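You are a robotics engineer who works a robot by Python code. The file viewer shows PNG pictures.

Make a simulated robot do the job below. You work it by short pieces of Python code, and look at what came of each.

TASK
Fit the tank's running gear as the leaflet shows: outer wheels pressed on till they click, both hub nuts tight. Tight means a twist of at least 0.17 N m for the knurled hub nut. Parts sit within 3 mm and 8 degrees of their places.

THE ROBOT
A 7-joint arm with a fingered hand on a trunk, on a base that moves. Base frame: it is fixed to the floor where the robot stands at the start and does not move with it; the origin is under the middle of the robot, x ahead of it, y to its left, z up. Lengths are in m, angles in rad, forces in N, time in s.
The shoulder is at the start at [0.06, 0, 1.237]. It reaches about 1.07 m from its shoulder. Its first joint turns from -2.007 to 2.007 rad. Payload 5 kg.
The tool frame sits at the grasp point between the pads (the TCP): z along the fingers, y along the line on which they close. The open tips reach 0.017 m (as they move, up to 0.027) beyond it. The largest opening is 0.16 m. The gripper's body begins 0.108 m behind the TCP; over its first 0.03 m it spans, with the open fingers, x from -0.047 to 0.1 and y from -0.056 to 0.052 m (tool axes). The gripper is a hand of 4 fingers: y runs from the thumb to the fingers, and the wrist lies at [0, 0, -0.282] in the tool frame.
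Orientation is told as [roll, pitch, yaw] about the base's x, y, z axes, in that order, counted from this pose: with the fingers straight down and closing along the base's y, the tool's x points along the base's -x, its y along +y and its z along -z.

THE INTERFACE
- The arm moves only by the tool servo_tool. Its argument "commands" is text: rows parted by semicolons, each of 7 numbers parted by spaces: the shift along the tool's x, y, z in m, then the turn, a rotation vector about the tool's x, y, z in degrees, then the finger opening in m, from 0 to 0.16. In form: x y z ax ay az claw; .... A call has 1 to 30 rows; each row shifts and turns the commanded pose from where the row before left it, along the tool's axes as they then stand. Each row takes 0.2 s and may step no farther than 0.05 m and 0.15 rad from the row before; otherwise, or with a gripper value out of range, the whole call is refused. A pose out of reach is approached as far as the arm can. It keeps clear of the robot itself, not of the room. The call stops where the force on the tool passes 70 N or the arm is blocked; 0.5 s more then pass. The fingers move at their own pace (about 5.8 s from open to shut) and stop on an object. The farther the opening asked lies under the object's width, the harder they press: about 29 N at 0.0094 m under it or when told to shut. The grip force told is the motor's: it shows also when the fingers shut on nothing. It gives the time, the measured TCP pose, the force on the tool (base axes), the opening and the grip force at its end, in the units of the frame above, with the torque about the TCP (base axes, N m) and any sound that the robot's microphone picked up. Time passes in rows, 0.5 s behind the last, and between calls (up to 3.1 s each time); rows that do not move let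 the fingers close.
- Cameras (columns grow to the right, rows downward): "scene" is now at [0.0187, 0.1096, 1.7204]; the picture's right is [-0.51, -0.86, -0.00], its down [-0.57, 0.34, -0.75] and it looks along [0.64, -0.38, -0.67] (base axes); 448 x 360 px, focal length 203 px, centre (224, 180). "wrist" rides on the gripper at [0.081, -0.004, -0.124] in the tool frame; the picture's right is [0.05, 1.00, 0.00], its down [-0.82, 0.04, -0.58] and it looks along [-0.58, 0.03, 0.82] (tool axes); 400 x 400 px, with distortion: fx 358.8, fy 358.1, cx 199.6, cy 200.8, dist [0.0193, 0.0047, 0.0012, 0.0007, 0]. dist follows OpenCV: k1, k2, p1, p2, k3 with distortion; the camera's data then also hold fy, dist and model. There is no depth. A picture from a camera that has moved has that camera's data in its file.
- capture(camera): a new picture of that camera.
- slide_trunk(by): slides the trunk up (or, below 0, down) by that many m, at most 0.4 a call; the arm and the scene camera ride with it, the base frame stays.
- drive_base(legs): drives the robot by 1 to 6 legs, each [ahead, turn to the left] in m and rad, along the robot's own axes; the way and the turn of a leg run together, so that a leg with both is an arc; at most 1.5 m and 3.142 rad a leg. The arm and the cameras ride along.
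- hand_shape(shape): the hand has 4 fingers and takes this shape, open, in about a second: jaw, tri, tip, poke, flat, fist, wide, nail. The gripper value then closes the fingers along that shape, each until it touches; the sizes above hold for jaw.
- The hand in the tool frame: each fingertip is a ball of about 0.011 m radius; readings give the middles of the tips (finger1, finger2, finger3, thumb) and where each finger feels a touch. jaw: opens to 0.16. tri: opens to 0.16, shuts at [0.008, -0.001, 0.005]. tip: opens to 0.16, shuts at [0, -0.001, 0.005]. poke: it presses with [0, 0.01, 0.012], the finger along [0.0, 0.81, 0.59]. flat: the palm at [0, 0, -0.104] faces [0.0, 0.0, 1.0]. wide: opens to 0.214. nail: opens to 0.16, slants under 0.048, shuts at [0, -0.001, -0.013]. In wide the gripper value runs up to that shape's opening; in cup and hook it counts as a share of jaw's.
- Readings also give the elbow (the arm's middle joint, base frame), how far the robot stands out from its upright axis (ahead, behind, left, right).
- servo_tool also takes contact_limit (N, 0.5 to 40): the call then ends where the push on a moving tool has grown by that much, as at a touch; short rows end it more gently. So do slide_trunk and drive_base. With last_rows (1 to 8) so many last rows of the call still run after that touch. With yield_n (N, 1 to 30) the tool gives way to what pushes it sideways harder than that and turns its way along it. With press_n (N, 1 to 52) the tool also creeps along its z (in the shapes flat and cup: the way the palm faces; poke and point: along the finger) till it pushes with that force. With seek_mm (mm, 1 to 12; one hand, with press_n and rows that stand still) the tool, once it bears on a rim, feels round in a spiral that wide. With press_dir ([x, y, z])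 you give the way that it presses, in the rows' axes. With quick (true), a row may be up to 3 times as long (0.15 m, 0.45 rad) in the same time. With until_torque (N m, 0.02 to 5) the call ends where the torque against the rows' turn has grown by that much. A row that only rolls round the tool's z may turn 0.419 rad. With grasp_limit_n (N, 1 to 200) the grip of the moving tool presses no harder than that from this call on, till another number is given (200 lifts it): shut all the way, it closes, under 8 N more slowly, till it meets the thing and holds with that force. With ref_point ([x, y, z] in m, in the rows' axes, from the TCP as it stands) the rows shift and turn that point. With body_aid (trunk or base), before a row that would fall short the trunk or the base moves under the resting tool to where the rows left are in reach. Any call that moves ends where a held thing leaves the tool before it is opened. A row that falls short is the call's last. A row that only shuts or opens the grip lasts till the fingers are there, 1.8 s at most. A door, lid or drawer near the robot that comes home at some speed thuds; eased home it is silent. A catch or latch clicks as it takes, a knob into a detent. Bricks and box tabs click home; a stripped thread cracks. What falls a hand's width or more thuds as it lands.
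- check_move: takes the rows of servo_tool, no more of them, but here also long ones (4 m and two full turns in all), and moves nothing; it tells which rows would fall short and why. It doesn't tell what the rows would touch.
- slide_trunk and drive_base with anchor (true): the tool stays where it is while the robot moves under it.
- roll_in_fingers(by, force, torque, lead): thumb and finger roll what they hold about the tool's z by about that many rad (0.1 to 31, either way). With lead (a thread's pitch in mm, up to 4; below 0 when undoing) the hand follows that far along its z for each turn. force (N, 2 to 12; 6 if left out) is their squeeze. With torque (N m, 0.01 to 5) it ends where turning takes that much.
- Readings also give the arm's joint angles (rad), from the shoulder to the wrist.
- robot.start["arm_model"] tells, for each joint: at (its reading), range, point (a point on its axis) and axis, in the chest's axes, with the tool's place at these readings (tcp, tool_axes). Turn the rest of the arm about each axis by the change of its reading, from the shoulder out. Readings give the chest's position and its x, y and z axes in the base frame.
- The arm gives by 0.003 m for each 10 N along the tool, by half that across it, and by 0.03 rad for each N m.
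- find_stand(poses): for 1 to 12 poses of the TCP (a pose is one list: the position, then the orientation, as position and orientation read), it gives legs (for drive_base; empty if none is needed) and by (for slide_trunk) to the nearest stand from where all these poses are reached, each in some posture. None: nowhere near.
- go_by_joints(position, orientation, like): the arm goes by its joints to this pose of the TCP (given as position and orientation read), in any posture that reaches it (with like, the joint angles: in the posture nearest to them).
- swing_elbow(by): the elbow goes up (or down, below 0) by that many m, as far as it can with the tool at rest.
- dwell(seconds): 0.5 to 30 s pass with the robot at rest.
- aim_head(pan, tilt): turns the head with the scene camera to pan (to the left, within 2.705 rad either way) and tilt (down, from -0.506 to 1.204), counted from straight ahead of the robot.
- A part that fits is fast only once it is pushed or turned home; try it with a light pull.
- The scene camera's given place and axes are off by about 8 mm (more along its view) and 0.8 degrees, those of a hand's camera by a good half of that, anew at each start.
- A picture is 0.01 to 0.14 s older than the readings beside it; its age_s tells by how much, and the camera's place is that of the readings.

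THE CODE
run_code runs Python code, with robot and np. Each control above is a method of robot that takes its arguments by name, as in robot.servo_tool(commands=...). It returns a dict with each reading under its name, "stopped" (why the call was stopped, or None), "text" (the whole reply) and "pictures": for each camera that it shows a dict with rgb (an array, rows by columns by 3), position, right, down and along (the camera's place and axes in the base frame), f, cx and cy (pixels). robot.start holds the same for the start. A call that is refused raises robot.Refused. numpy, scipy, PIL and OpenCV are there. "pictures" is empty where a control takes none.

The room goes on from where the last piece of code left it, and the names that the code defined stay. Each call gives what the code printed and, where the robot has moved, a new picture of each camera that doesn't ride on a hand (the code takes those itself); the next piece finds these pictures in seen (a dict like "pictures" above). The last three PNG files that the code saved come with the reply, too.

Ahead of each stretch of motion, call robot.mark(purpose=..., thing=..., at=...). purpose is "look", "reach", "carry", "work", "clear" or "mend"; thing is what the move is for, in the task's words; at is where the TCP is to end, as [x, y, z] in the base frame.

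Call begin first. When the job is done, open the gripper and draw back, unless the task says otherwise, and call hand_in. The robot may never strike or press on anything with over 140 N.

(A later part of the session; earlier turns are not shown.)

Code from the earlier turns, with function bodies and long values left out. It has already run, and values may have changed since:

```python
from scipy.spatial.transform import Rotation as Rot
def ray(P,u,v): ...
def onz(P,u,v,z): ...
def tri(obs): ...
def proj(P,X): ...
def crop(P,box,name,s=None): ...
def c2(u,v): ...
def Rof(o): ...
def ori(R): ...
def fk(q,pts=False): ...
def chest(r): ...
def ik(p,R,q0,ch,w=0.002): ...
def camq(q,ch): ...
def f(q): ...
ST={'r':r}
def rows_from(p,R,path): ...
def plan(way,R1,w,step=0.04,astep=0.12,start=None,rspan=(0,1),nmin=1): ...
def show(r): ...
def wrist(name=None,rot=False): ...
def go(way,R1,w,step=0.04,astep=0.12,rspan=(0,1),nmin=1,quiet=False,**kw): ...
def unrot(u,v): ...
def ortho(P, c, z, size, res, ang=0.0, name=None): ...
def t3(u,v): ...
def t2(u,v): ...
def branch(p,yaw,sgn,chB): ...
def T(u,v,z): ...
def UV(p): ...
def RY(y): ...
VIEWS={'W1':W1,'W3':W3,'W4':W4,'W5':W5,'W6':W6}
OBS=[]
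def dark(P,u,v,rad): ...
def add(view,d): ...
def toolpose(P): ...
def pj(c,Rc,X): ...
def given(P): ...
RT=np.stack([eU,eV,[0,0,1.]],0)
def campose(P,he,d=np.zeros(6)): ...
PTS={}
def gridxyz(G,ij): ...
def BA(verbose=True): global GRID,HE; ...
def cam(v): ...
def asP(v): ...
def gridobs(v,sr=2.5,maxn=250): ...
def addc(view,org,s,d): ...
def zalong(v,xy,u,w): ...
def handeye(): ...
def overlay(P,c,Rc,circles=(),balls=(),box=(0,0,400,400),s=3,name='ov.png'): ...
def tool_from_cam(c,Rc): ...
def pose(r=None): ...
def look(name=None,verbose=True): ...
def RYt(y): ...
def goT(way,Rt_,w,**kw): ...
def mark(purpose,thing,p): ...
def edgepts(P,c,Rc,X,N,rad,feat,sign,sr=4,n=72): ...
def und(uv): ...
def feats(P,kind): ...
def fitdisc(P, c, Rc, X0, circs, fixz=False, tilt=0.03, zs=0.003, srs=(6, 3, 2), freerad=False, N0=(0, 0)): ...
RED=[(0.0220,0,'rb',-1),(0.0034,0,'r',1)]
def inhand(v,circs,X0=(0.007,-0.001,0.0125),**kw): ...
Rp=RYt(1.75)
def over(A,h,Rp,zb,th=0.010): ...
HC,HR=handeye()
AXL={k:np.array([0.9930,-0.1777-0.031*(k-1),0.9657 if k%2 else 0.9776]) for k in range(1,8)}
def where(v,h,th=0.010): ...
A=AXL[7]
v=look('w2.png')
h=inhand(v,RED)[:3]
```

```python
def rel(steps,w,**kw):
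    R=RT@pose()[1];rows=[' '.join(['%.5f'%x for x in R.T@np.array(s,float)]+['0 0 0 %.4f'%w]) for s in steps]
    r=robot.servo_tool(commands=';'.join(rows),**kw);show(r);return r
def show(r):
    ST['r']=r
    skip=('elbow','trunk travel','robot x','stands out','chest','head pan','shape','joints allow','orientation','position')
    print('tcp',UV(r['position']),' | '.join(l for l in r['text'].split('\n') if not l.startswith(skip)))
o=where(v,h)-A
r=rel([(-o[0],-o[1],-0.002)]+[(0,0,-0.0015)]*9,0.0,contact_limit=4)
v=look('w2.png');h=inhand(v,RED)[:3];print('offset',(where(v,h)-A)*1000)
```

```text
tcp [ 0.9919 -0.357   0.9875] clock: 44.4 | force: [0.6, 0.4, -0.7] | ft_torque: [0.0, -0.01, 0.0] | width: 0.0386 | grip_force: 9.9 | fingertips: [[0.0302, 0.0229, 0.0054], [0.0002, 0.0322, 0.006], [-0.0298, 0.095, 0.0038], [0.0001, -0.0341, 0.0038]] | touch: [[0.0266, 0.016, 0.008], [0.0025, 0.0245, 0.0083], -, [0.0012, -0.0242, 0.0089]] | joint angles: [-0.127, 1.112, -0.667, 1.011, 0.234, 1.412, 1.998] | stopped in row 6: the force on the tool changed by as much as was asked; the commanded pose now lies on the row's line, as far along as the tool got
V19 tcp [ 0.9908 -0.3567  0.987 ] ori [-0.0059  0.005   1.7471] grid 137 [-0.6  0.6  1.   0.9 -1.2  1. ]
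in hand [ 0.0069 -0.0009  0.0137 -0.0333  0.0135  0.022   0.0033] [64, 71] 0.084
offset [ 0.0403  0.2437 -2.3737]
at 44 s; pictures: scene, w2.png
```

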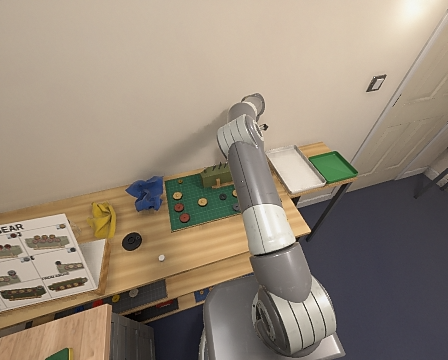

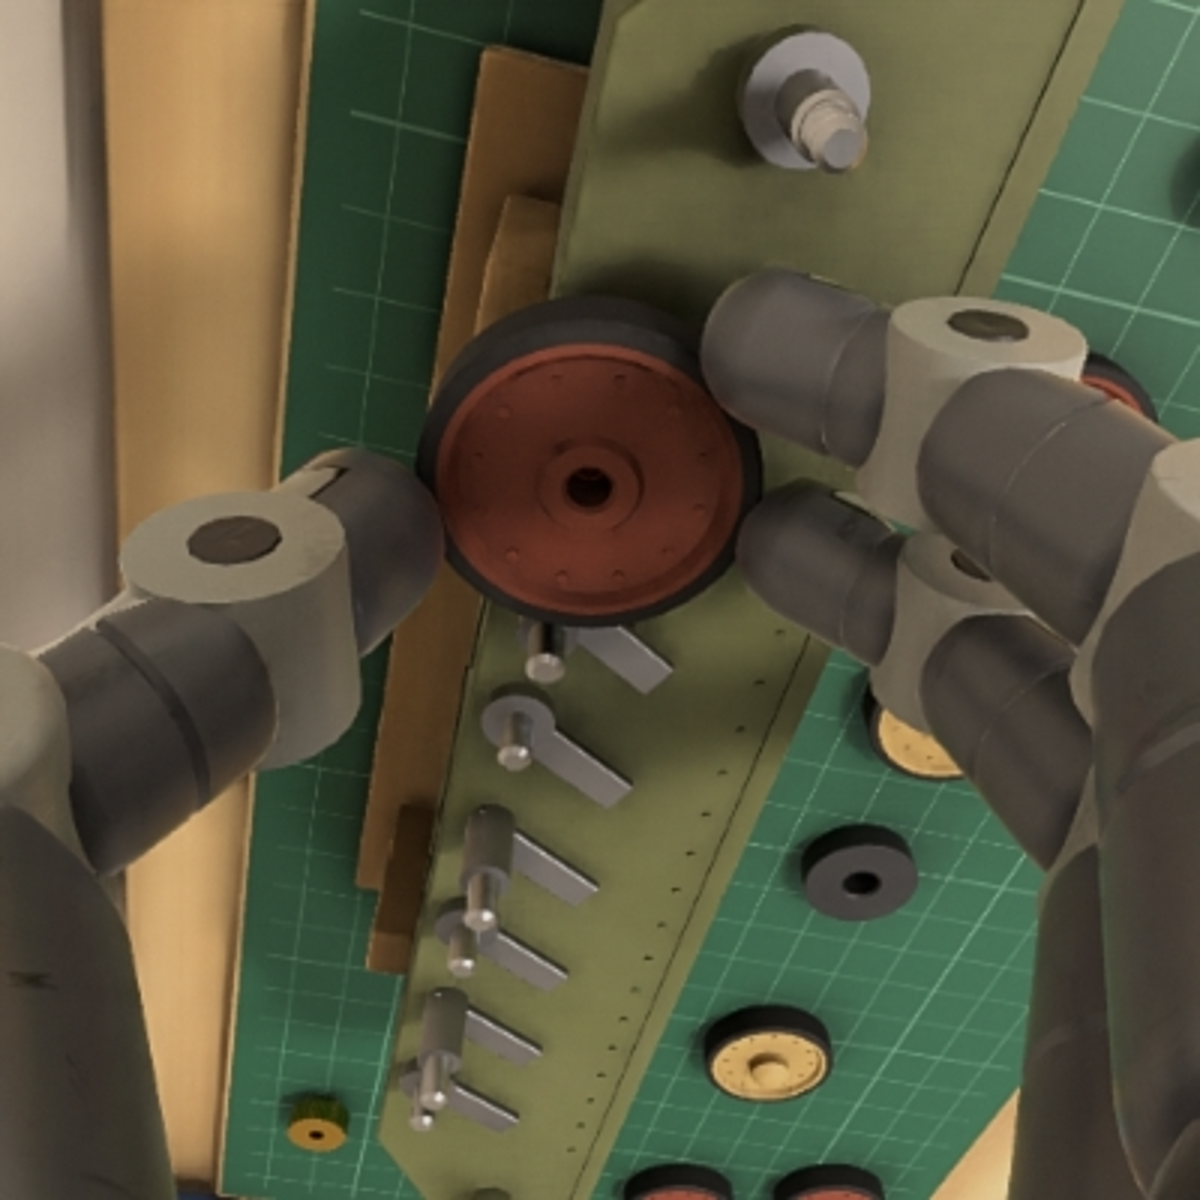

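```python
r=rel([(0,0,-0.0015)]*6,0.0,contact_limit=7)
v=look('w2.png');h=inhand(v,RED)[:3];print('offset',(where(v,h)-A)*1000)
```

```text
tcp [ 0.989  -0.3583  0.9859] clock: 45.4 | force: [-2.2, 1.6, 1.2] | ft_torque: [0.01, 0.0, -0.03] | width: 0.0298 | grip_force: 9.7 | fingertips: [[0.0296, 0.0173, 0.0052], [-0.0003, 0.0286, 0.0061], [-0.0298, 0.095, 0.0038], [0.0007, -0.0261, 0.003]] | touch: [[0.0253, 0.0102, 0.0089], [0.0019, 0.02, 0.0074], -, [0.0064, -0.0282, 0.0168]] | joint angles: [-0.127, 1.108, -0.667, 1.019, 0.236, 1.405, 1.997] | stopped in row 2: the held thing left the tool; the commanded pose is now the measured one
V20 tcp [ 0.9881 -0.3589  0.9863] ori [-0.0063  0.006   1.7452] grid 135 [ 0.3  0.7 -0.2 -0.1 -2.   0.3]
in hand [ 0.0015 -0.002   0.0239 -0.1941 -0.0849  0.022   0.0054] [25, 39] 0.169
offset [ -2.382    3.4726 -13.3007]
at 45 s; pictures: scene, w2.png
```

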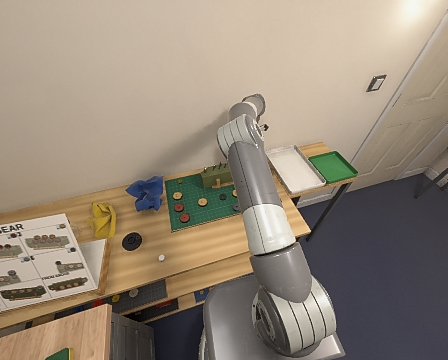

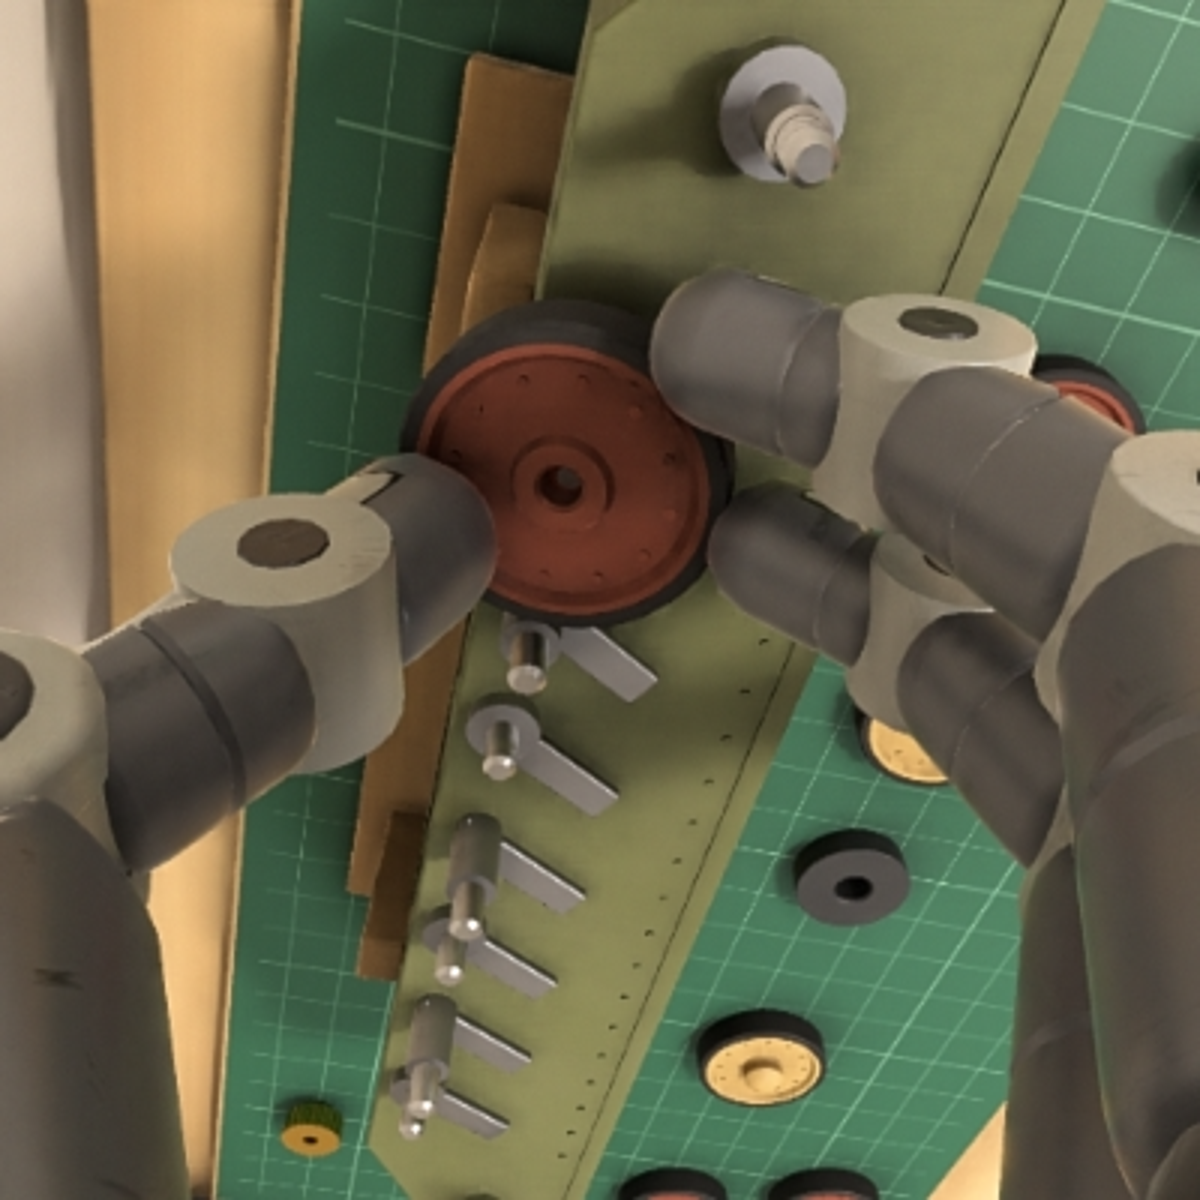

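```python
X=onz(asP(v),*t3(561,486),0.970);print(X)
x,n_,e=fitdisc(VIEWS[v],*cam(v),X,RED,tilt=0.5,zs=0.01,N0=(0.15,0),srs=(6,4,3,2));print(x,n_,e)
crop(VIEWS[v],(120,85,260,240),'c1.png',8)
```

```text
[ 0.994  -0.3635  0.97  ]
[ 0.9941 -0.3631  0.9693  0.1943 -0.029   0.022   0.0033] [53, 72] 0.07766752151799325
at 45 s; pictures: c1.png
```

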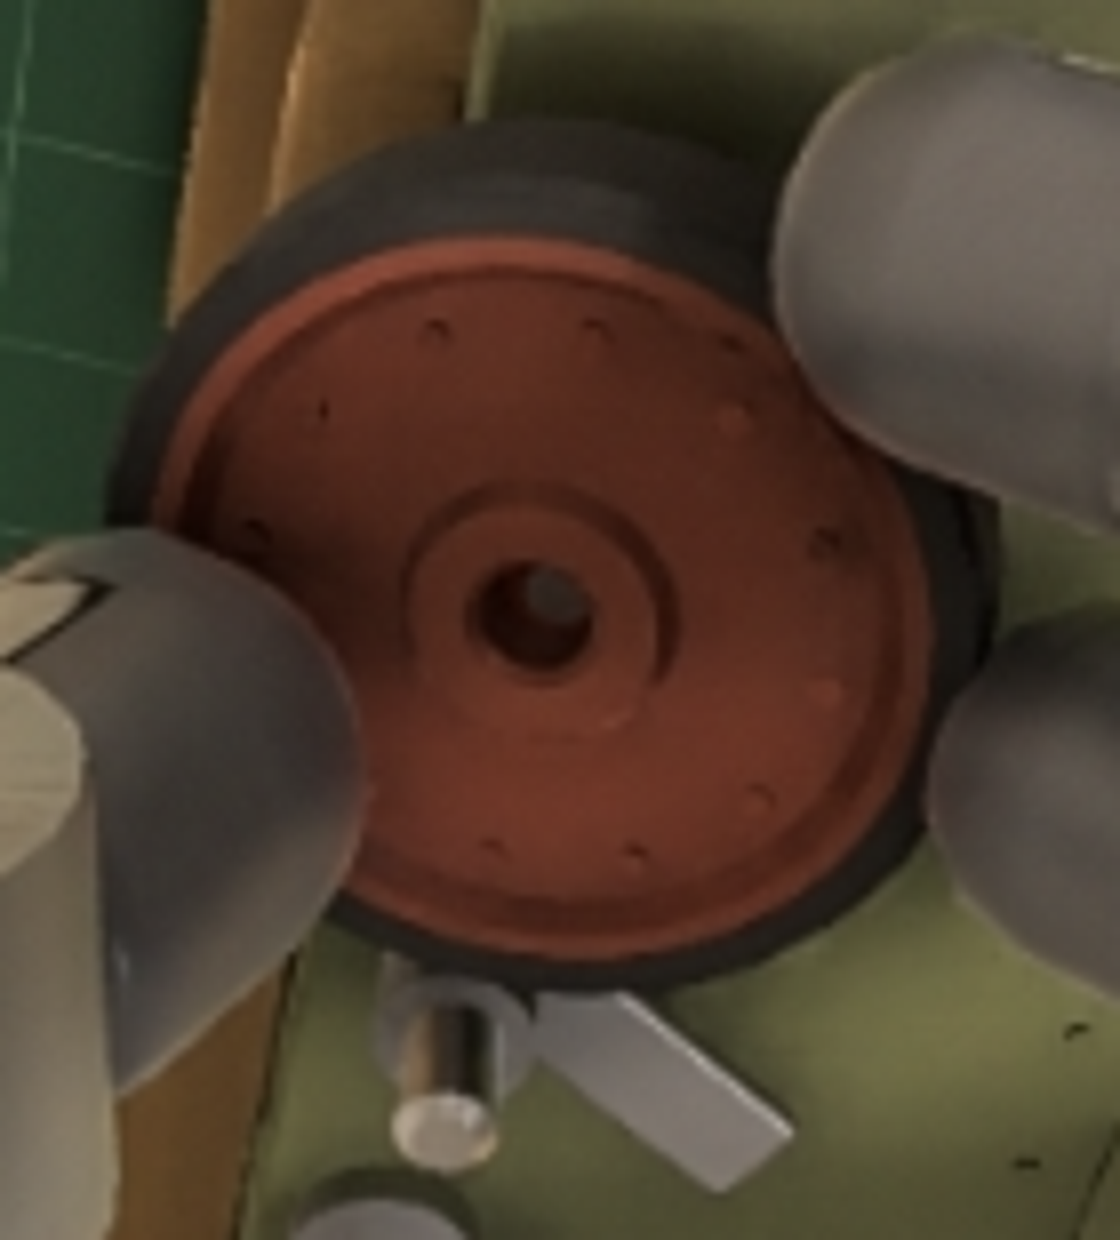

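```python
mark('clear','red inner wheel',(0.99,-0.358,0.988))
r=rel([(0.001,0.001,0.001),(0,0,0)],0.060)
v=look('w2.png')
print(fitdisc(VIEWS[v],*cam(v),A+[0,0,0.001],RED,tilt=0.3,zs=0.01,srs=(6,4,3,2)))
```

```text
tcp [ 0.9921 -0.357   0.9869] clock: 46.3 | force: [-0.5, 0.2, -0.3] | ft_torque: [0.03, 0.02, 0.02] | width: 0.04 | grip_force: 0.1 | fingertips: [[0.0297, 0.0247, 0.0059], [0.0, 0.0326, 0.0056], [-0.03, 0.0965, 0.0029], [0.0, -0.031, 0.0031]] | joint angles: [-0.127, 1.112, -0.667, 1.007, 0.234, 1.414, 1.998]
V21 tcp [ 0.9912 -0.357   0.9872] ori [-0.0062  0.0062  1.7471] grid 145 [-0.2 -0.5 -0.3 -2.  -1.6  0.5]
(array([ 0.9932, -0.3628,  0.9661,  0.0008, -0.0016,  0.022 ,  0.0038]), [72, 67], np.float64(0.06136582717179706))
at 46 s; pictures: scene, w2.png
```

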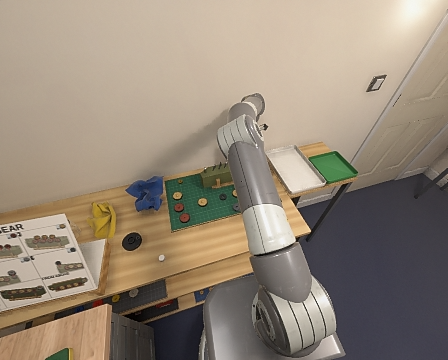

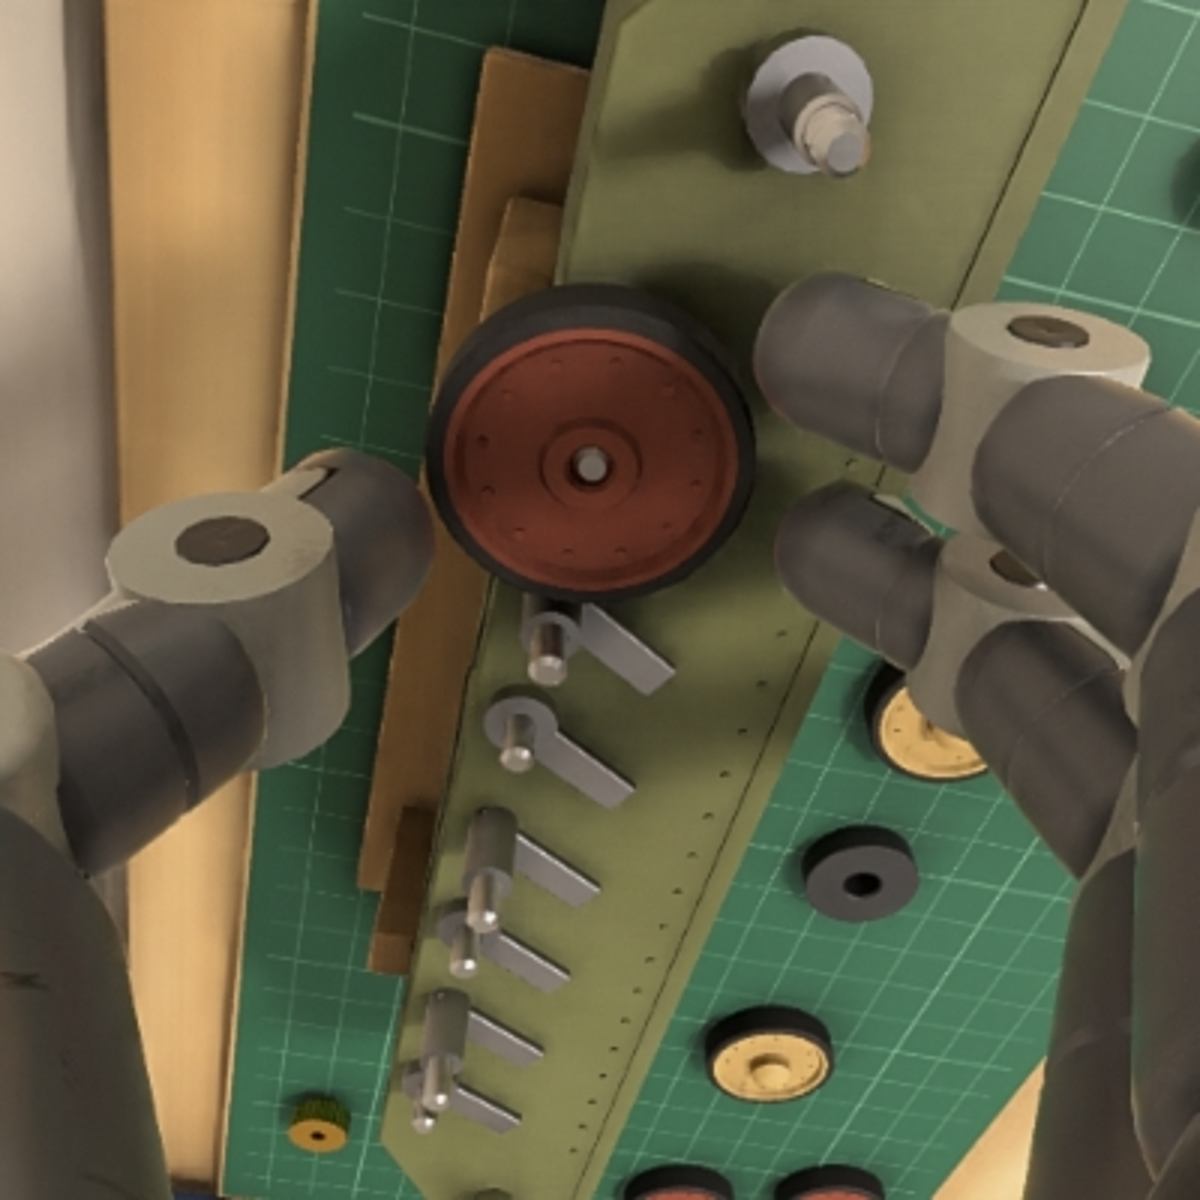

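```python
def onx(u,v_,x):
    d=HR@und([t3(u,v_)])[0];return HC+d*(x-HC[0])/d[0]
print('thumb knuckle w.061',onx(165,540,0.014),'w.04',onx(220,540,0.014),'thumb j2 w.03',onx(-15,685,0.014),'f2',onx(1047,570,0.011),'f1',onx(1130,340,0.041))
print('a7 seen',onz(asP(v),*t3(592,465),0.9657),'a6',onz(asP(v),*t3(548,668),0.9776),'a5',onz(asP(v),*t3(517,758),0.9657))
TAN=[(0.0220,0,'r',-1)]
for k,vv,X in [('tan3','W4',(0.860,-0.2555,0.8664)),('tan3','W5',(0.860,-0.2555,0.8664)),('tan3','W6',(0.860,-0.2555,0.8664)),('tan2','V17',(0.858,-0.075,0.8664)),('tan2','W1',(0.858,-0.075,0.8664)),('tan1','W1',(0.933,0.041,0.8664))]:
    x,n_,e=fitdisc(VIEWS[vv],*cam(vv),X,TAN,fixz=True,freerad=True);print(k,vv,x,n_,e);PTS[k]=x[:3]
PTS['tan3']=np.array([0.8595,-0.2538,0.8664])
RAD={'red1':.025,'red2':.025,'red3':.025,'tan1':.025,'tan2':.025,'tan3':.025,'sprk':.027,'idler':.02,'black':.019,'nutR':.012,'nutL':.012}
ONMAT=set(RAD)
BOX=[((0.939,-0.441,0.86),(1.0,-0.093,0.954)),((0.922,-0.40,0.85),(1.02,-0.138,0.866)),((0.927,-0.376,0.85),(1.013,-0.35,0.912)),((0.927,-0.188,0.85),(1.013,-0.162,0.912)),((0.90,0.098,0.85),(1.12,0.29,0.905)),((1.135,-1,0.5),(1.3,1,2)),((0.8,-0.75,0.8),(1.14,-0.51,0.87))]
def handballs(w,shape='tri'):
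    y=w/2;B=[(0,y+.011,.007,.011),(0,y+.024,-.018,.013),(0,y+.035,-.05,.014),(0,-y-.013,.004,.013),(0,-y-.029,-.02,.017),(0,-y-.038,-.055,.018),(-.03,.12,-.012,.011),(-.03,.097,.004,.011),(-.03,.09,-.03,.013),(.09,0,-.124,.025)]
    B+=[(.03,y+.011,.007,.011),(.03,y+.024,-.018,.013),(.03,y+.035,-.05,.014)] if shape=='tri' else [(.03,.12,-.012,.011),(.03,.097,.004,.011),(.03,.09,-.03,.013)]
    return np.array(B)
def clearance(g,R,w,skip=(),shape='tri'):
    B=handballs(w,shape);X=g+B[:,:3]@R.T;best=(9,None)
    for k in ONMAT-set(skip):
        d=np.hypot(np.clip(np.linalg.norm(X[:,:2]-PTS[k][:2],axis=1)-RAD[k],0,None),np.clip(X[:,2]-PTS[k][2]-0.003,0,None))-B[:,3];best=min(best,(round(d.min(),4),k+str(d.argmin())))
    for i,(lo,hi) in enumerate(BOX):
        d=np.linalg.norm(X-np.clip(X,lo,hi),axis=1)-B[:,3];best=min(best,(round(d.min(),4),'box%d_%d'%(i,d.argmin())))
    return best
for k in ('red3','red1','red2','tan3','tan2','tan1'):
    out=[]
    for y in np.arange(1.2,3.5,0.2):
        R=RYt(y);g=PTS[k]-R@np.array([.007,-.001,0]);g[2]=0.877;c_=clearance(g,R,0.06,[k]);out.append('%.1f:%.0f %s'%(y,c_[0]*1000,c_[1]))
    print(k,out)
```

```text
thumb knuckle w.061 [ 0.014  -0.0501 -0.0165] w.04 [ 0.014  -0.044  -0.0159] thumb j2 w.03 [ 0.014  -0.0581 -0.0434] f2 [ 0.011   0.0565 -0.0098] f1 [ 0.041   0.0569 -0.0096]
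a7 seen [ 0.993  -0.3633  0.9657] a6 [ 0.993  -0.333   0.9776] a5 [ 0.993  -0.3021  0.9657]
tan3 W4 [ 0.859  -0.2551  0.8664 -0.0001  0.0047  0.0222] [72] 0.04071282227952229
tan3 W5 [ 0.8589 -0.2548  0.8664  0.0019 -0.0027  0.0221] [72] 0.04387000425700935
tan3 W6 [ 0.8593 -0.2543  0.8664  0.0083  0.0052  0.0222] [72] 0.05202490895227923
tan2 V17 [ 0.8572 -0.0732  0.8664  0.0093  0.0024  0.0222] [72] 0.10386738621399708
tan2 W1 [ 0.8577 -0.0739  0.8664  0.0035  0.0107  0.0223] [72] 0.08330415785024782
tan1 W1 [0.935  0.0414 0.8664 0.0008 0.0092 0.0223] [72] 0.13870478347233034
red3 ['1.2:-17 box2_4', '1.4:-16 box0_5', '1.6:-16 box0_5', '1.8:-13 box0_5', '2.0:-8 sprk7', '2.2:1 box0_5', '2.4:4 nutR10', '2.6:6 nutR10', '2.8:12 tan33', '3.0:9 tan33', '3.2:8 nutR7', '3.4:8 box1_10']
red1 ['1.2:-10 red210', '1.4:-10 red210', '1.6:-10 red210', '1.8:-9 red20', '2.0:-10 red20', '2.2:-8 red20', '2.4:-9 box4_4', '2.6:-2 box4_4', '2.8:9 box4_4', '3.0:18 tan27', '3.2:-2 tan27', '3.4:-7 tan27']
red2 ['1.2:-3 red13', '1.4:-8 red13', '1.6:-10 red13', '1.8:-9 red13', '2.0:-6 red13', '2.2:1 red13', '2.4:9 red13', '2.6:18 red13', '2.8:26 red13', '3.0:34 red13', '3.2:31 tan211', '3.4:25 red110']
tan3 ['1.2:-4 box0_5', '1.4:-6 box0_5', '1.6:-11 idler7', '1.8:-6 idler7', '2.0:4 box0_5', '2.2:12 box0_5', '2.4:4 sprk7', '2.6:-11 sprk7', '2.8:-11 sprk7', '3.0:-11 sprk7', '3.2:3 black3', '3.4:-7 red37']
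tan2 ['1.2:-2 box0_5', '1.4:2 box0_5', '1.6:14 box0_5', '1.8:27 box0_5', '2.0:40 box0_5', '2.2:33 box0_9', '2.4:26 box0_9', '2.6:23 box0_9', '2.8:22 box0_9', '3.0:19 idler6', '3.2:4 black7', '3.4:-6 black7']
tan1 ['1.2:-8 red110', '1.4:-2 red110', '1.6:-4 red10', '1.8:-4 red10', '2.0:-3 red17', '2.2:-0 box4_4', '2.4:-8 box4_4', '2.6:-14 box4_4', '2.8:-17 box4_4', '3.0:-17 box4_4', '3.2:-17 box4_4', '3.4:-15 box4_4']
at 46 s; pictures: none, as the robot has not moved
```

```python
PTS['tan3']=np.array([0.859,-0.2548,0.8664]);PTS['tan2']=np.array([0.8574,-0.0735,0.8664])
ST['cmd']=pose()
def servo(rows,**kw):
    r=robot.servo_tool(commands=';'.join(rows),**kw);ST['r']=r
    p,R=ST['cmd'];m=np.array(r['position']);Rm=Rof(r['orientation']);n=len(rows)
    import re
    k=re.search(r'stopped in row (\d+)',r['text'])
    if k:n=int(k.group(1))
    for s in rows[:n]:
        a=np.array(s.split(),float);d=R@a[:3];p=p+d;R=R@Rot.from_rotvec(np.radians(a[3:6])).as_matrix()
    if r['stopped'] and "row's line" in r['text'] and np.linalg.norm(d)>1e-6:
        d=d/np.linalg.norm(d);p=p+d*((m-p)@d)
    elif r['stopped'] or 'seek_mm' in kw or 'yield_n' in kw: p,R=m,Rm
    elif 'press_n' in kw: p=np.r_[p[:2],m[2]]
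    print('   err',np.round(RT@(m-p)*1000,1),np.round(RT@Rot.from_matrix(Rm@R.T).as_rotvec()*1000))
    ST['cmd']=(p+0.15*(m-p),Rot.from_rotvec(0.15*Rot.from_matrix(Rm@R.T).as_rotvec()).as_matrix()@R)
    return r
def go(way,R1,w,step=0.04,astep=0.12,rspan=(0,1),nmin=1,**kw):
    rows,path=plan(way,R1,w,step,astep,start=ST['cmd'],rspan=rspan,nmin=nmin)
    for i in range(0,len(rows),30):
        r=servo(rows[i:i+30],**kw)
        if r['stopped']:break
    show(r);return r
def rel(steps,w,**kw):
    R=RT@ST['cmd'][1];ws=w if isinstance(w,list) else [w]*len(steps)
    r=servo([' '.join(['%.5f'%x for x in R.T@np.array(s,float)]+['0 0 0 %.4f'%w_]) for s,w_ in zip(steps,ws)],**kw);show(r);return r
def RG(y,t=-1.6): return RYt(y)@Rot.from_euler('x',t,degrees=True).as_matrix()
def here(): return RT@ST['cmd'][0]
Rg=RG(2.85);g=PTS['red3']-Rg@np.array([0.007,-0.001,0.012]);print(g,clearance(g,Rg,0.06,['red3']))
mark('reach','red inner wheel',g)
r=goT([here()+[-0.002,0,0.03],(0.92,-0.345,1.022),g+[0.003,0,0.10],g+[0,0,0.016]],Rg,0.06,step=0.025,rspan=(0.12,0.65))
v=look('w2.png')
x,n_,e=fitdisc(VIEWS[v],*cam(v),PTS['red3'],RED,fixz=True);print(x,n_,e)
```

```text
[ 0.8631 -0.3403  0.8785] (np.float64(0.0097), 'tan33')
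   err [-0.3  0.2 -1.5] [ 3.  2. -3.]
tcp [ 0.8629 -0.3401  0.893 ] clock: 51.3 | force: [0.2, 0.1, 0.3] | ft_torque: [-0.01, 0.01, 0.03] | width: 0.0609 | grip_force: 0.1 | fingertips: [[0.0303, 0.0411, 0.0062], [-0.0004, 0.0411, 0.0061], [-0.0294, 0.1218, -0.0123], [0.0003, -0.0429, 0.0046]] | joint angles: [-0.079, 0.904, -0.382, 1.607, 0.204, 0.831, 1.061]
V22 tcp [ 0.8628 -0.3401  0.8943] ori [ 0.0277 -0.0021  2.8459] grid 44 [ 0.8 -0.2  0.1 -0.4 -0.7  0.1]
[ 0.8703 -0.3416  0.8664  0.0063 -0.0032  0.022   0.0031] [72, 72] 0.08713299200373281
at 51 s; pictures: scene, w2.png
```

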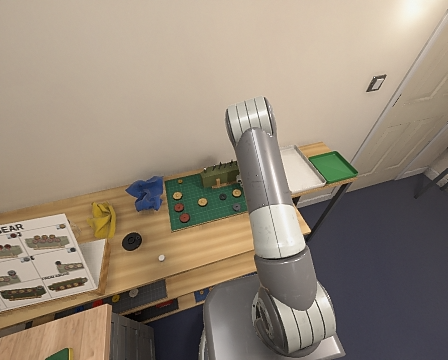

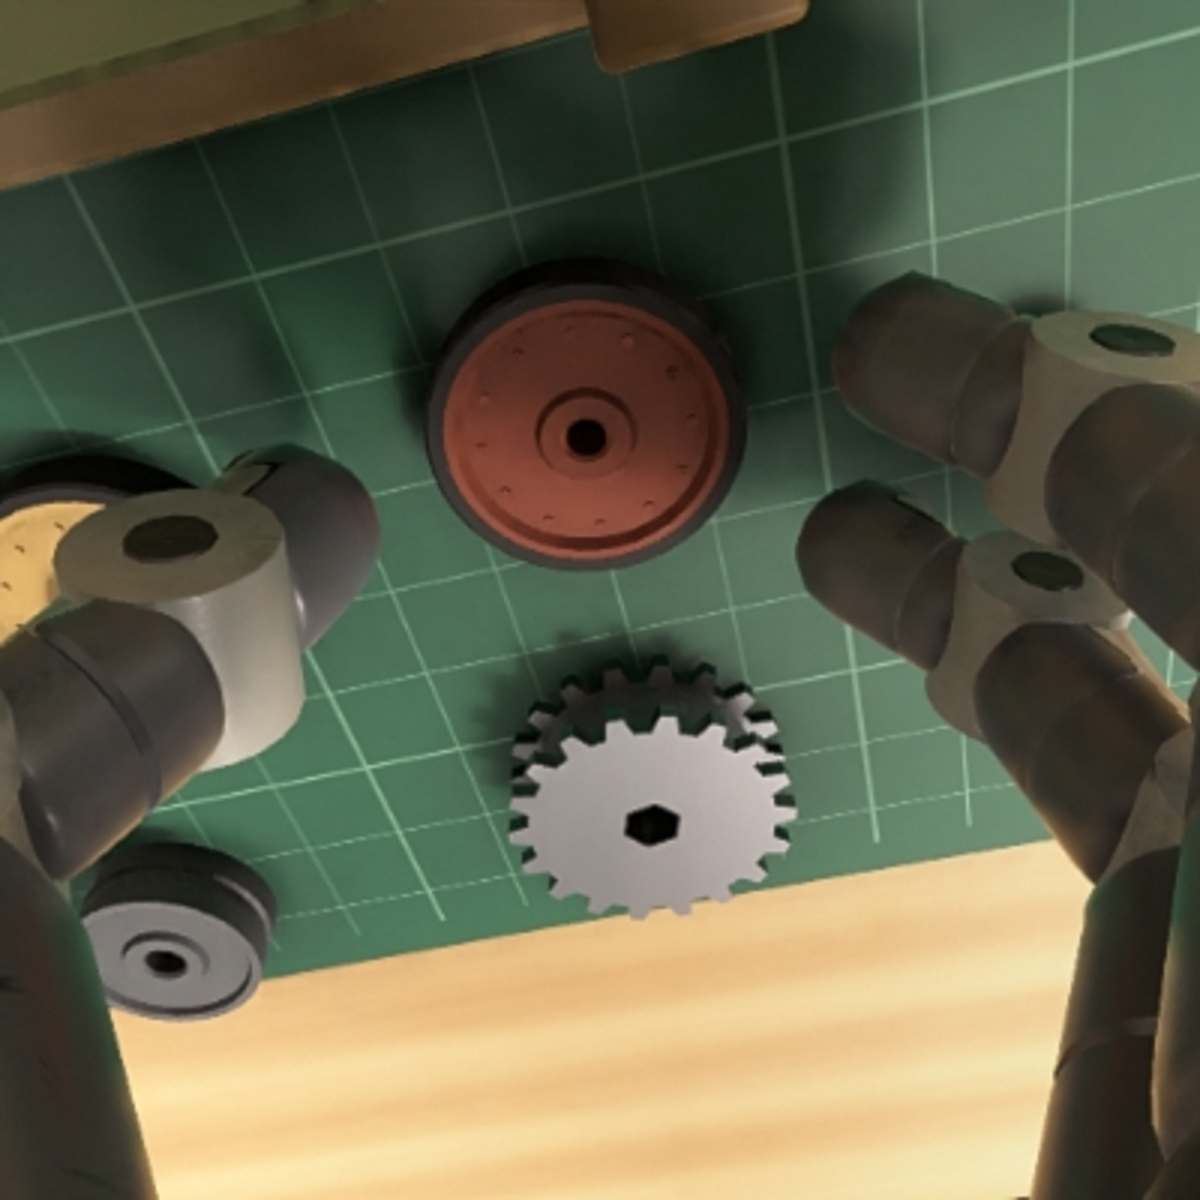

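```python
def actual(v): return tool_from_cam(*cam(v))
def grasp(g,v,w,lim=10,press=4):
    o=g-actual(v)[0];n=max(2,int(round(abs(o[2])/0.005)))
    r=rel([o/n]*n,w,contact_limit=6)
    if r['stopped'] and r['position'][2]>g[2]+0.003: return r
    r=servo(['0 0 0 0 0 0 0']*2,grasp_limit_n=lim,press_n=press);show(r);return r
r=grasp(g,v,0.06)
v=look('w2.png');h=inhand(v,RED)
```

```text
err [-0.3  0.7 -0. ] [ 2.  2. -3.]
tcp [ 0.8632 -0.3398  0.8787] clock: 52.7 | force: [-0.8, -0.5, 1.0] | ft_torque: [0.02, -0.01, 0.01] | width: 0.0609 | grip_force: 0.0 | fingertips: [[0.0303, 0.0411, 0.0062], [-0.0004, 0.0411, 0.0061], [-0.0294, 0.1218, -0.0123], [0.0003, -0.0429, 0.0046]] | touch: [-, -, -, [0.0018, -0.048, 0.0181]] | joint angles: [-0.072, 0.932, -0.374, 1.599, 0.22, 0.808, 1.061] | stopped in row 3: the force on the tool changed by as much as was asked; the commanded pose now lies on the row's line, as far along as the tool got
   err [1.8 1.1 0. ] [ 3. -1. -3.]
tcp [ 0.8652 -0.3393  0.8794] clock: 55.3 | force: [0.2, 1.5, 3.6] | mean force: [0.77, 1.66, 3.19] | ft_torque: [0.08, -0.05, 0.04] | width: 0.0397 | grip_force: 10.1 | fingertips: [[0.0303, 0.0224, 0.0055], [0.0002, 0.0314, 0.0064], [-0.03, 0.1085, -0.0014], [0.0001, -0.0346, 0.0038]] | touch: [[0.0241, 0.0161, 0.008], [0.001, 0.0226, 0.0095], -, [0.002, -0.028, 0.0101]] | joint angles: [-0.07, 0.932, -0.37, 1.599, 0.222, 0.808, 1.059]
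V23 tcp [ 0.8639 -0.3397  0.8794] ori [0.0246 0.0003 2.8473] grid 33 [ 0.   0.3  0.5  0.5  0.1 -0.2]
in hand [ 0.0061 -0.0013  0.0136 -0.0147 -0.0234  0.022   0.0032] [65, 68] 0.083
at 55 s; pictures: scene, w2.png
```

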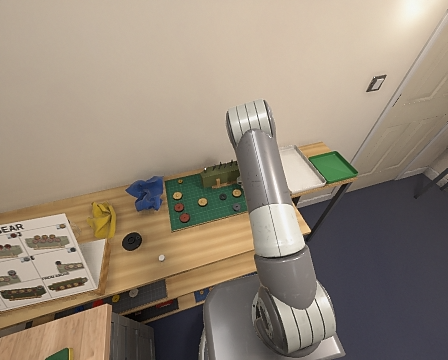

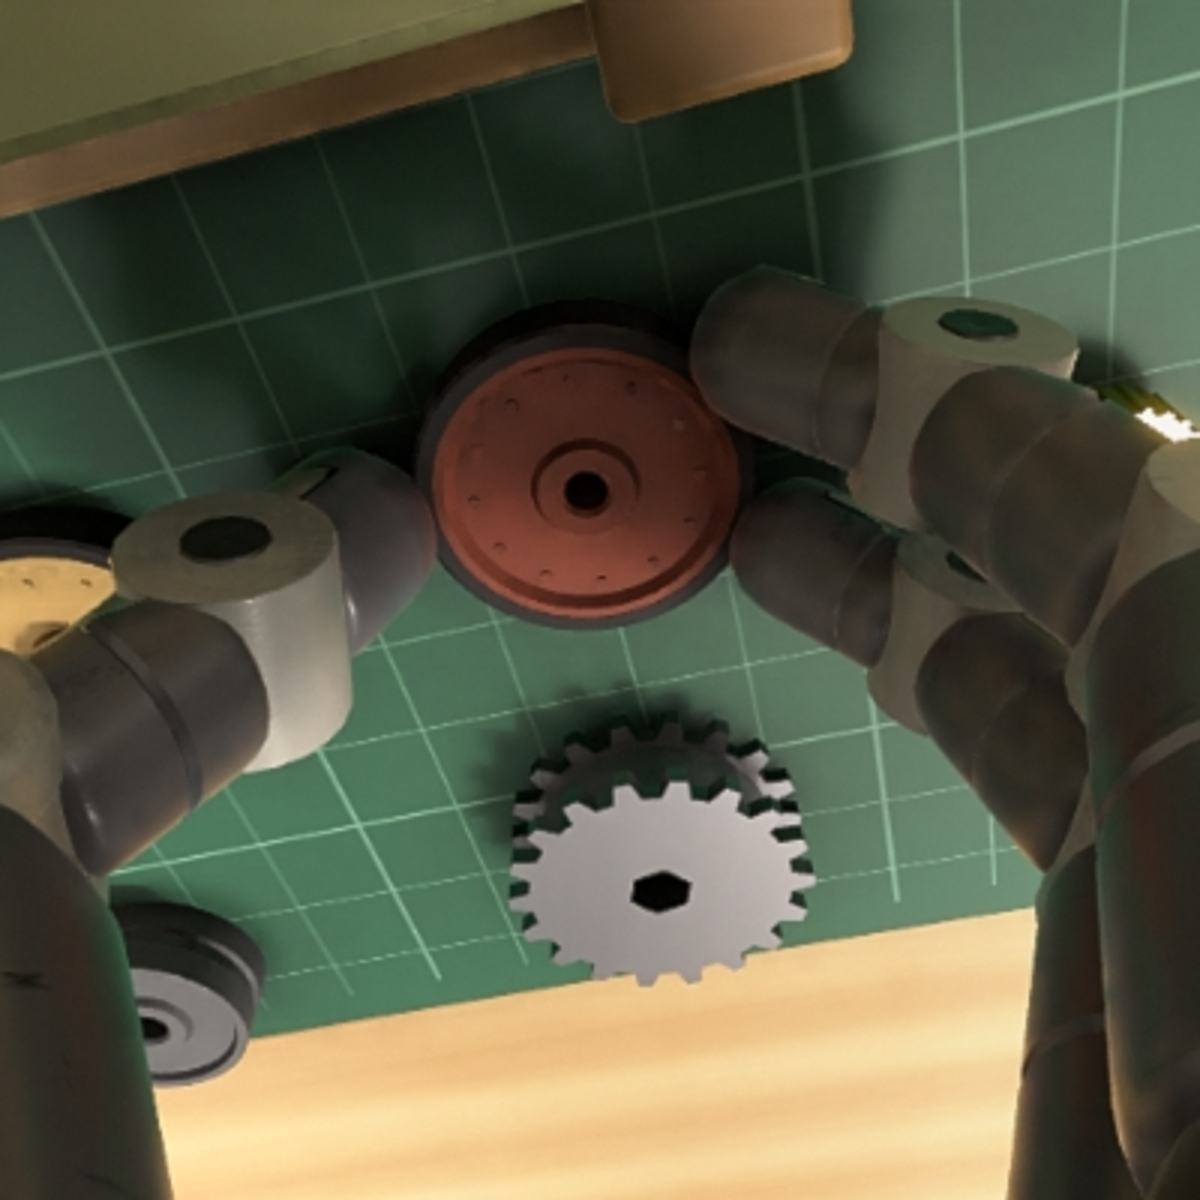

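```python
ONMAT.discard('red3')
def carry(way,R1,w=0.0,lift=(0.003,0.006,0.009),rspan=(0.15,0.85),step=0.03):
    p,R=ST['cmd'];path=[];q=p.copy()
    for d in lift:q=q+[0,0,d];path.append((q,R,w))
    _,p2=plan([RT.T@np.array(x,float) for x in way[:-1]],RT.T@R1,w,step,0.13,start=(q,R),rspan=rspan)
    path+=p2;a=p2[-1][0];b=RT.T@np.array(way[-1])
    path+=[(a+(b-a)*t,RT.T@R1,w) for t in (0.55,0.85,1)]
    rows=rows_from(p,R,path)
    for i in range(0,len(rows),30):
        r=servo(rows[i:i+30])
        if r['stopped']:break
    show(r);return r
LM={'idCol':(PTS['idCol'].copy(),[(0.007,0,'green',1)]),'w7':(np.array([0.993,-0.3635,0.9661]),RED[:1])}
for k in (1,3,5): LM['c%d'%k]=(np.r_[AXL[k][:2],0.9555],[(0.007,0,'green',1)])
def marks(v):
    c,Rc=cam(v)
    for k,(X,ci) in LM.items():
        q=pj(c,Rc,X)[0]
        if (X-c)@Rc[:,2]>0.05 and 10<q[0]<390 and 10<q[1]<390 and np.linalg.norm(q-(196,155))>65:
            try:
                x,n_,e=fitdisc(VIEWS[v],c,Rc,X,ci,fixz=True,freerad=True,tilt=1e-4,srs=(4,2));print('  ',k,np.round((x[:2]-X[:2])*1000,2),round(x[5]*1000,2),n_,round(e,2))
            except Exception as ex: print(k,ex)
A=AXL[5];Rp=RG(1.5);tg=over(A,h[:3],Rp,0.982)
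mark('carry','red inner wheel',over(A,h[:3],Rp,0.9555))
r=carry([here()+[0.002,0.003,0.10],(0.925,-0.315,1.028),tg+[0,0,0.02],tg],Rp)
v=look();h=inhand(v,RED);print('offset',(where(v,h)-A)*1000);marks(v)
overlay(VIEWS[v],*cam(v),circles=[(AXL[k],0.003) for k in AXL],name='w2.png')
```

```text
err [0. 0. 0.] [0. 0. 0.]
tcp [ 0.8638 -0.3386  0.9289] clock: 56.8 | force: [-0.6, -0.6, 0.2] | ft_torque: [0.0, 0.0, 0.01] | width: 0.0256 | grip_force: 0.1 | fingertips: [[0.0294, 0.0171, 0.0056], [0.0008, 0.0235, 0.0063], [-0.0305, 0.1221, -0.012], [-0.0001, -0.026, 0.0033]] | joint angles: [-0.098, 0.843, -0.408, 1.62, 0.169, 0.89, 1.056] | stopped in row 7: the held thing left the tool; the commanded pose is now the measured one
V24 tcp [ 0.8632 -0.3393  0.9283] ori [ 0.0292 -0.0026  2.846 ] grid 41 [-0.3 -0.5 -0.4 -0.7  0.1  0.2]
in hand [ 0.006  -0.0017  0.0113 -0.0073 -0.0058  0.022   0.0041] [22, 23] 0.163
offset [-123.8754  -38.2993  -58.7295]
at 57 s; pictures: scene, w2.png
```

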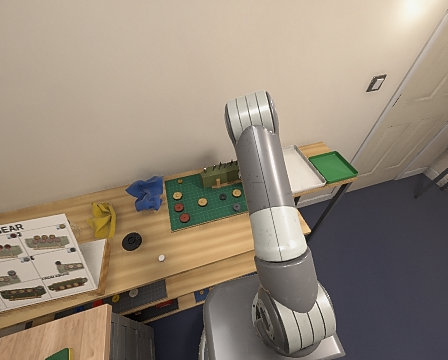

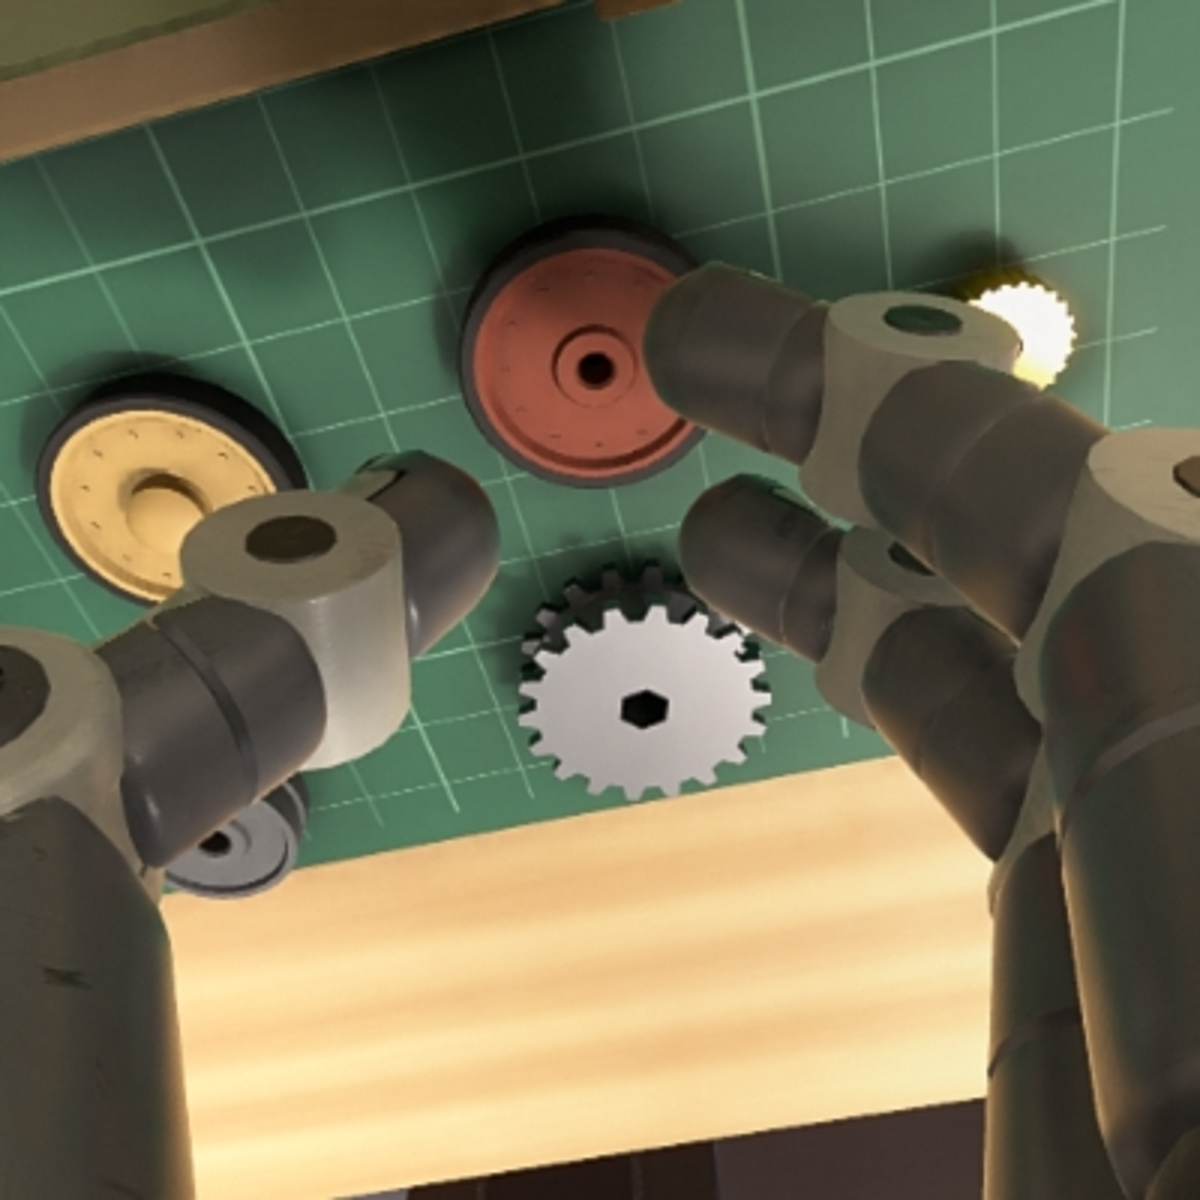

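```python
ONMAT.add('red3')
x,n_,e=fitdisc(VIEWS[v],*cam(v),PTS['red3'],RED,fixz=True);print(x,n_,e);PTS['red3']=x[:3]
mark('mend','red inner wheel',PTS['red3'])
r=robot.hand_shape(shape='nail');show(r)
r=goT([np.r_[PTS['red3'][:2],0.90]],RYt(2.95),0.056,nmin=17)
v=look('w2.png')
```

```text
[ 0.867  -0.3423  0.8664  0.0014 -0.0048  0.022   0.0034] [56, 72] 0.05013271415789042
tcp [ 0.8641 -0.3386  0.9285] clock: 58.2 | force: [0.0, 0.0, 1.0] | ft_torque: [-0.02, 0.01, 0.0] | width: 0.1592 | grip_force: 0.2 | fingertips: [[0.0296, 0.1181, -0.0086], [0.0003, 0.0853, 0.0079], [-0.0293, 0.1249, -0.0152], [-0.0005, -0.0877, 0.0064]] | joint angles: [-0.099, 0.845, -0.408, 1.618, 0.168, 0.89, 1.058]
   err [-0.4 -0.  -1.4] [2. 4. 3.]
tcp [ 0.8667 -0.3424  0.8986] clock: 62.0 | force: [0.0, 0.0, 0.9] | ft_torque: [-0.02, -0.04, -0.03] | width: 0.0554 | grip_force: 0.1 | fingertips: [[0.0298, 0.1232, -0.0152], [0.0002, 0.0378, -0.0058], [-0.0293, 0.1249, -0.0152], [-0.0005, -0.0403, -0.0077]] | joint angles: [-0.031, 0.894, -0.344, 1.592, 0.183, 0.852, 0.942]
V25 tcp [ 0.8659 -0.3435  0.8996] ori [-0.0007 -0.0026  2.9514] grid 63 [ 1.5 -0.4 -0.6 -0.1 -1.   1.1]
at 62 s; pictures: scene, w2.png
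```

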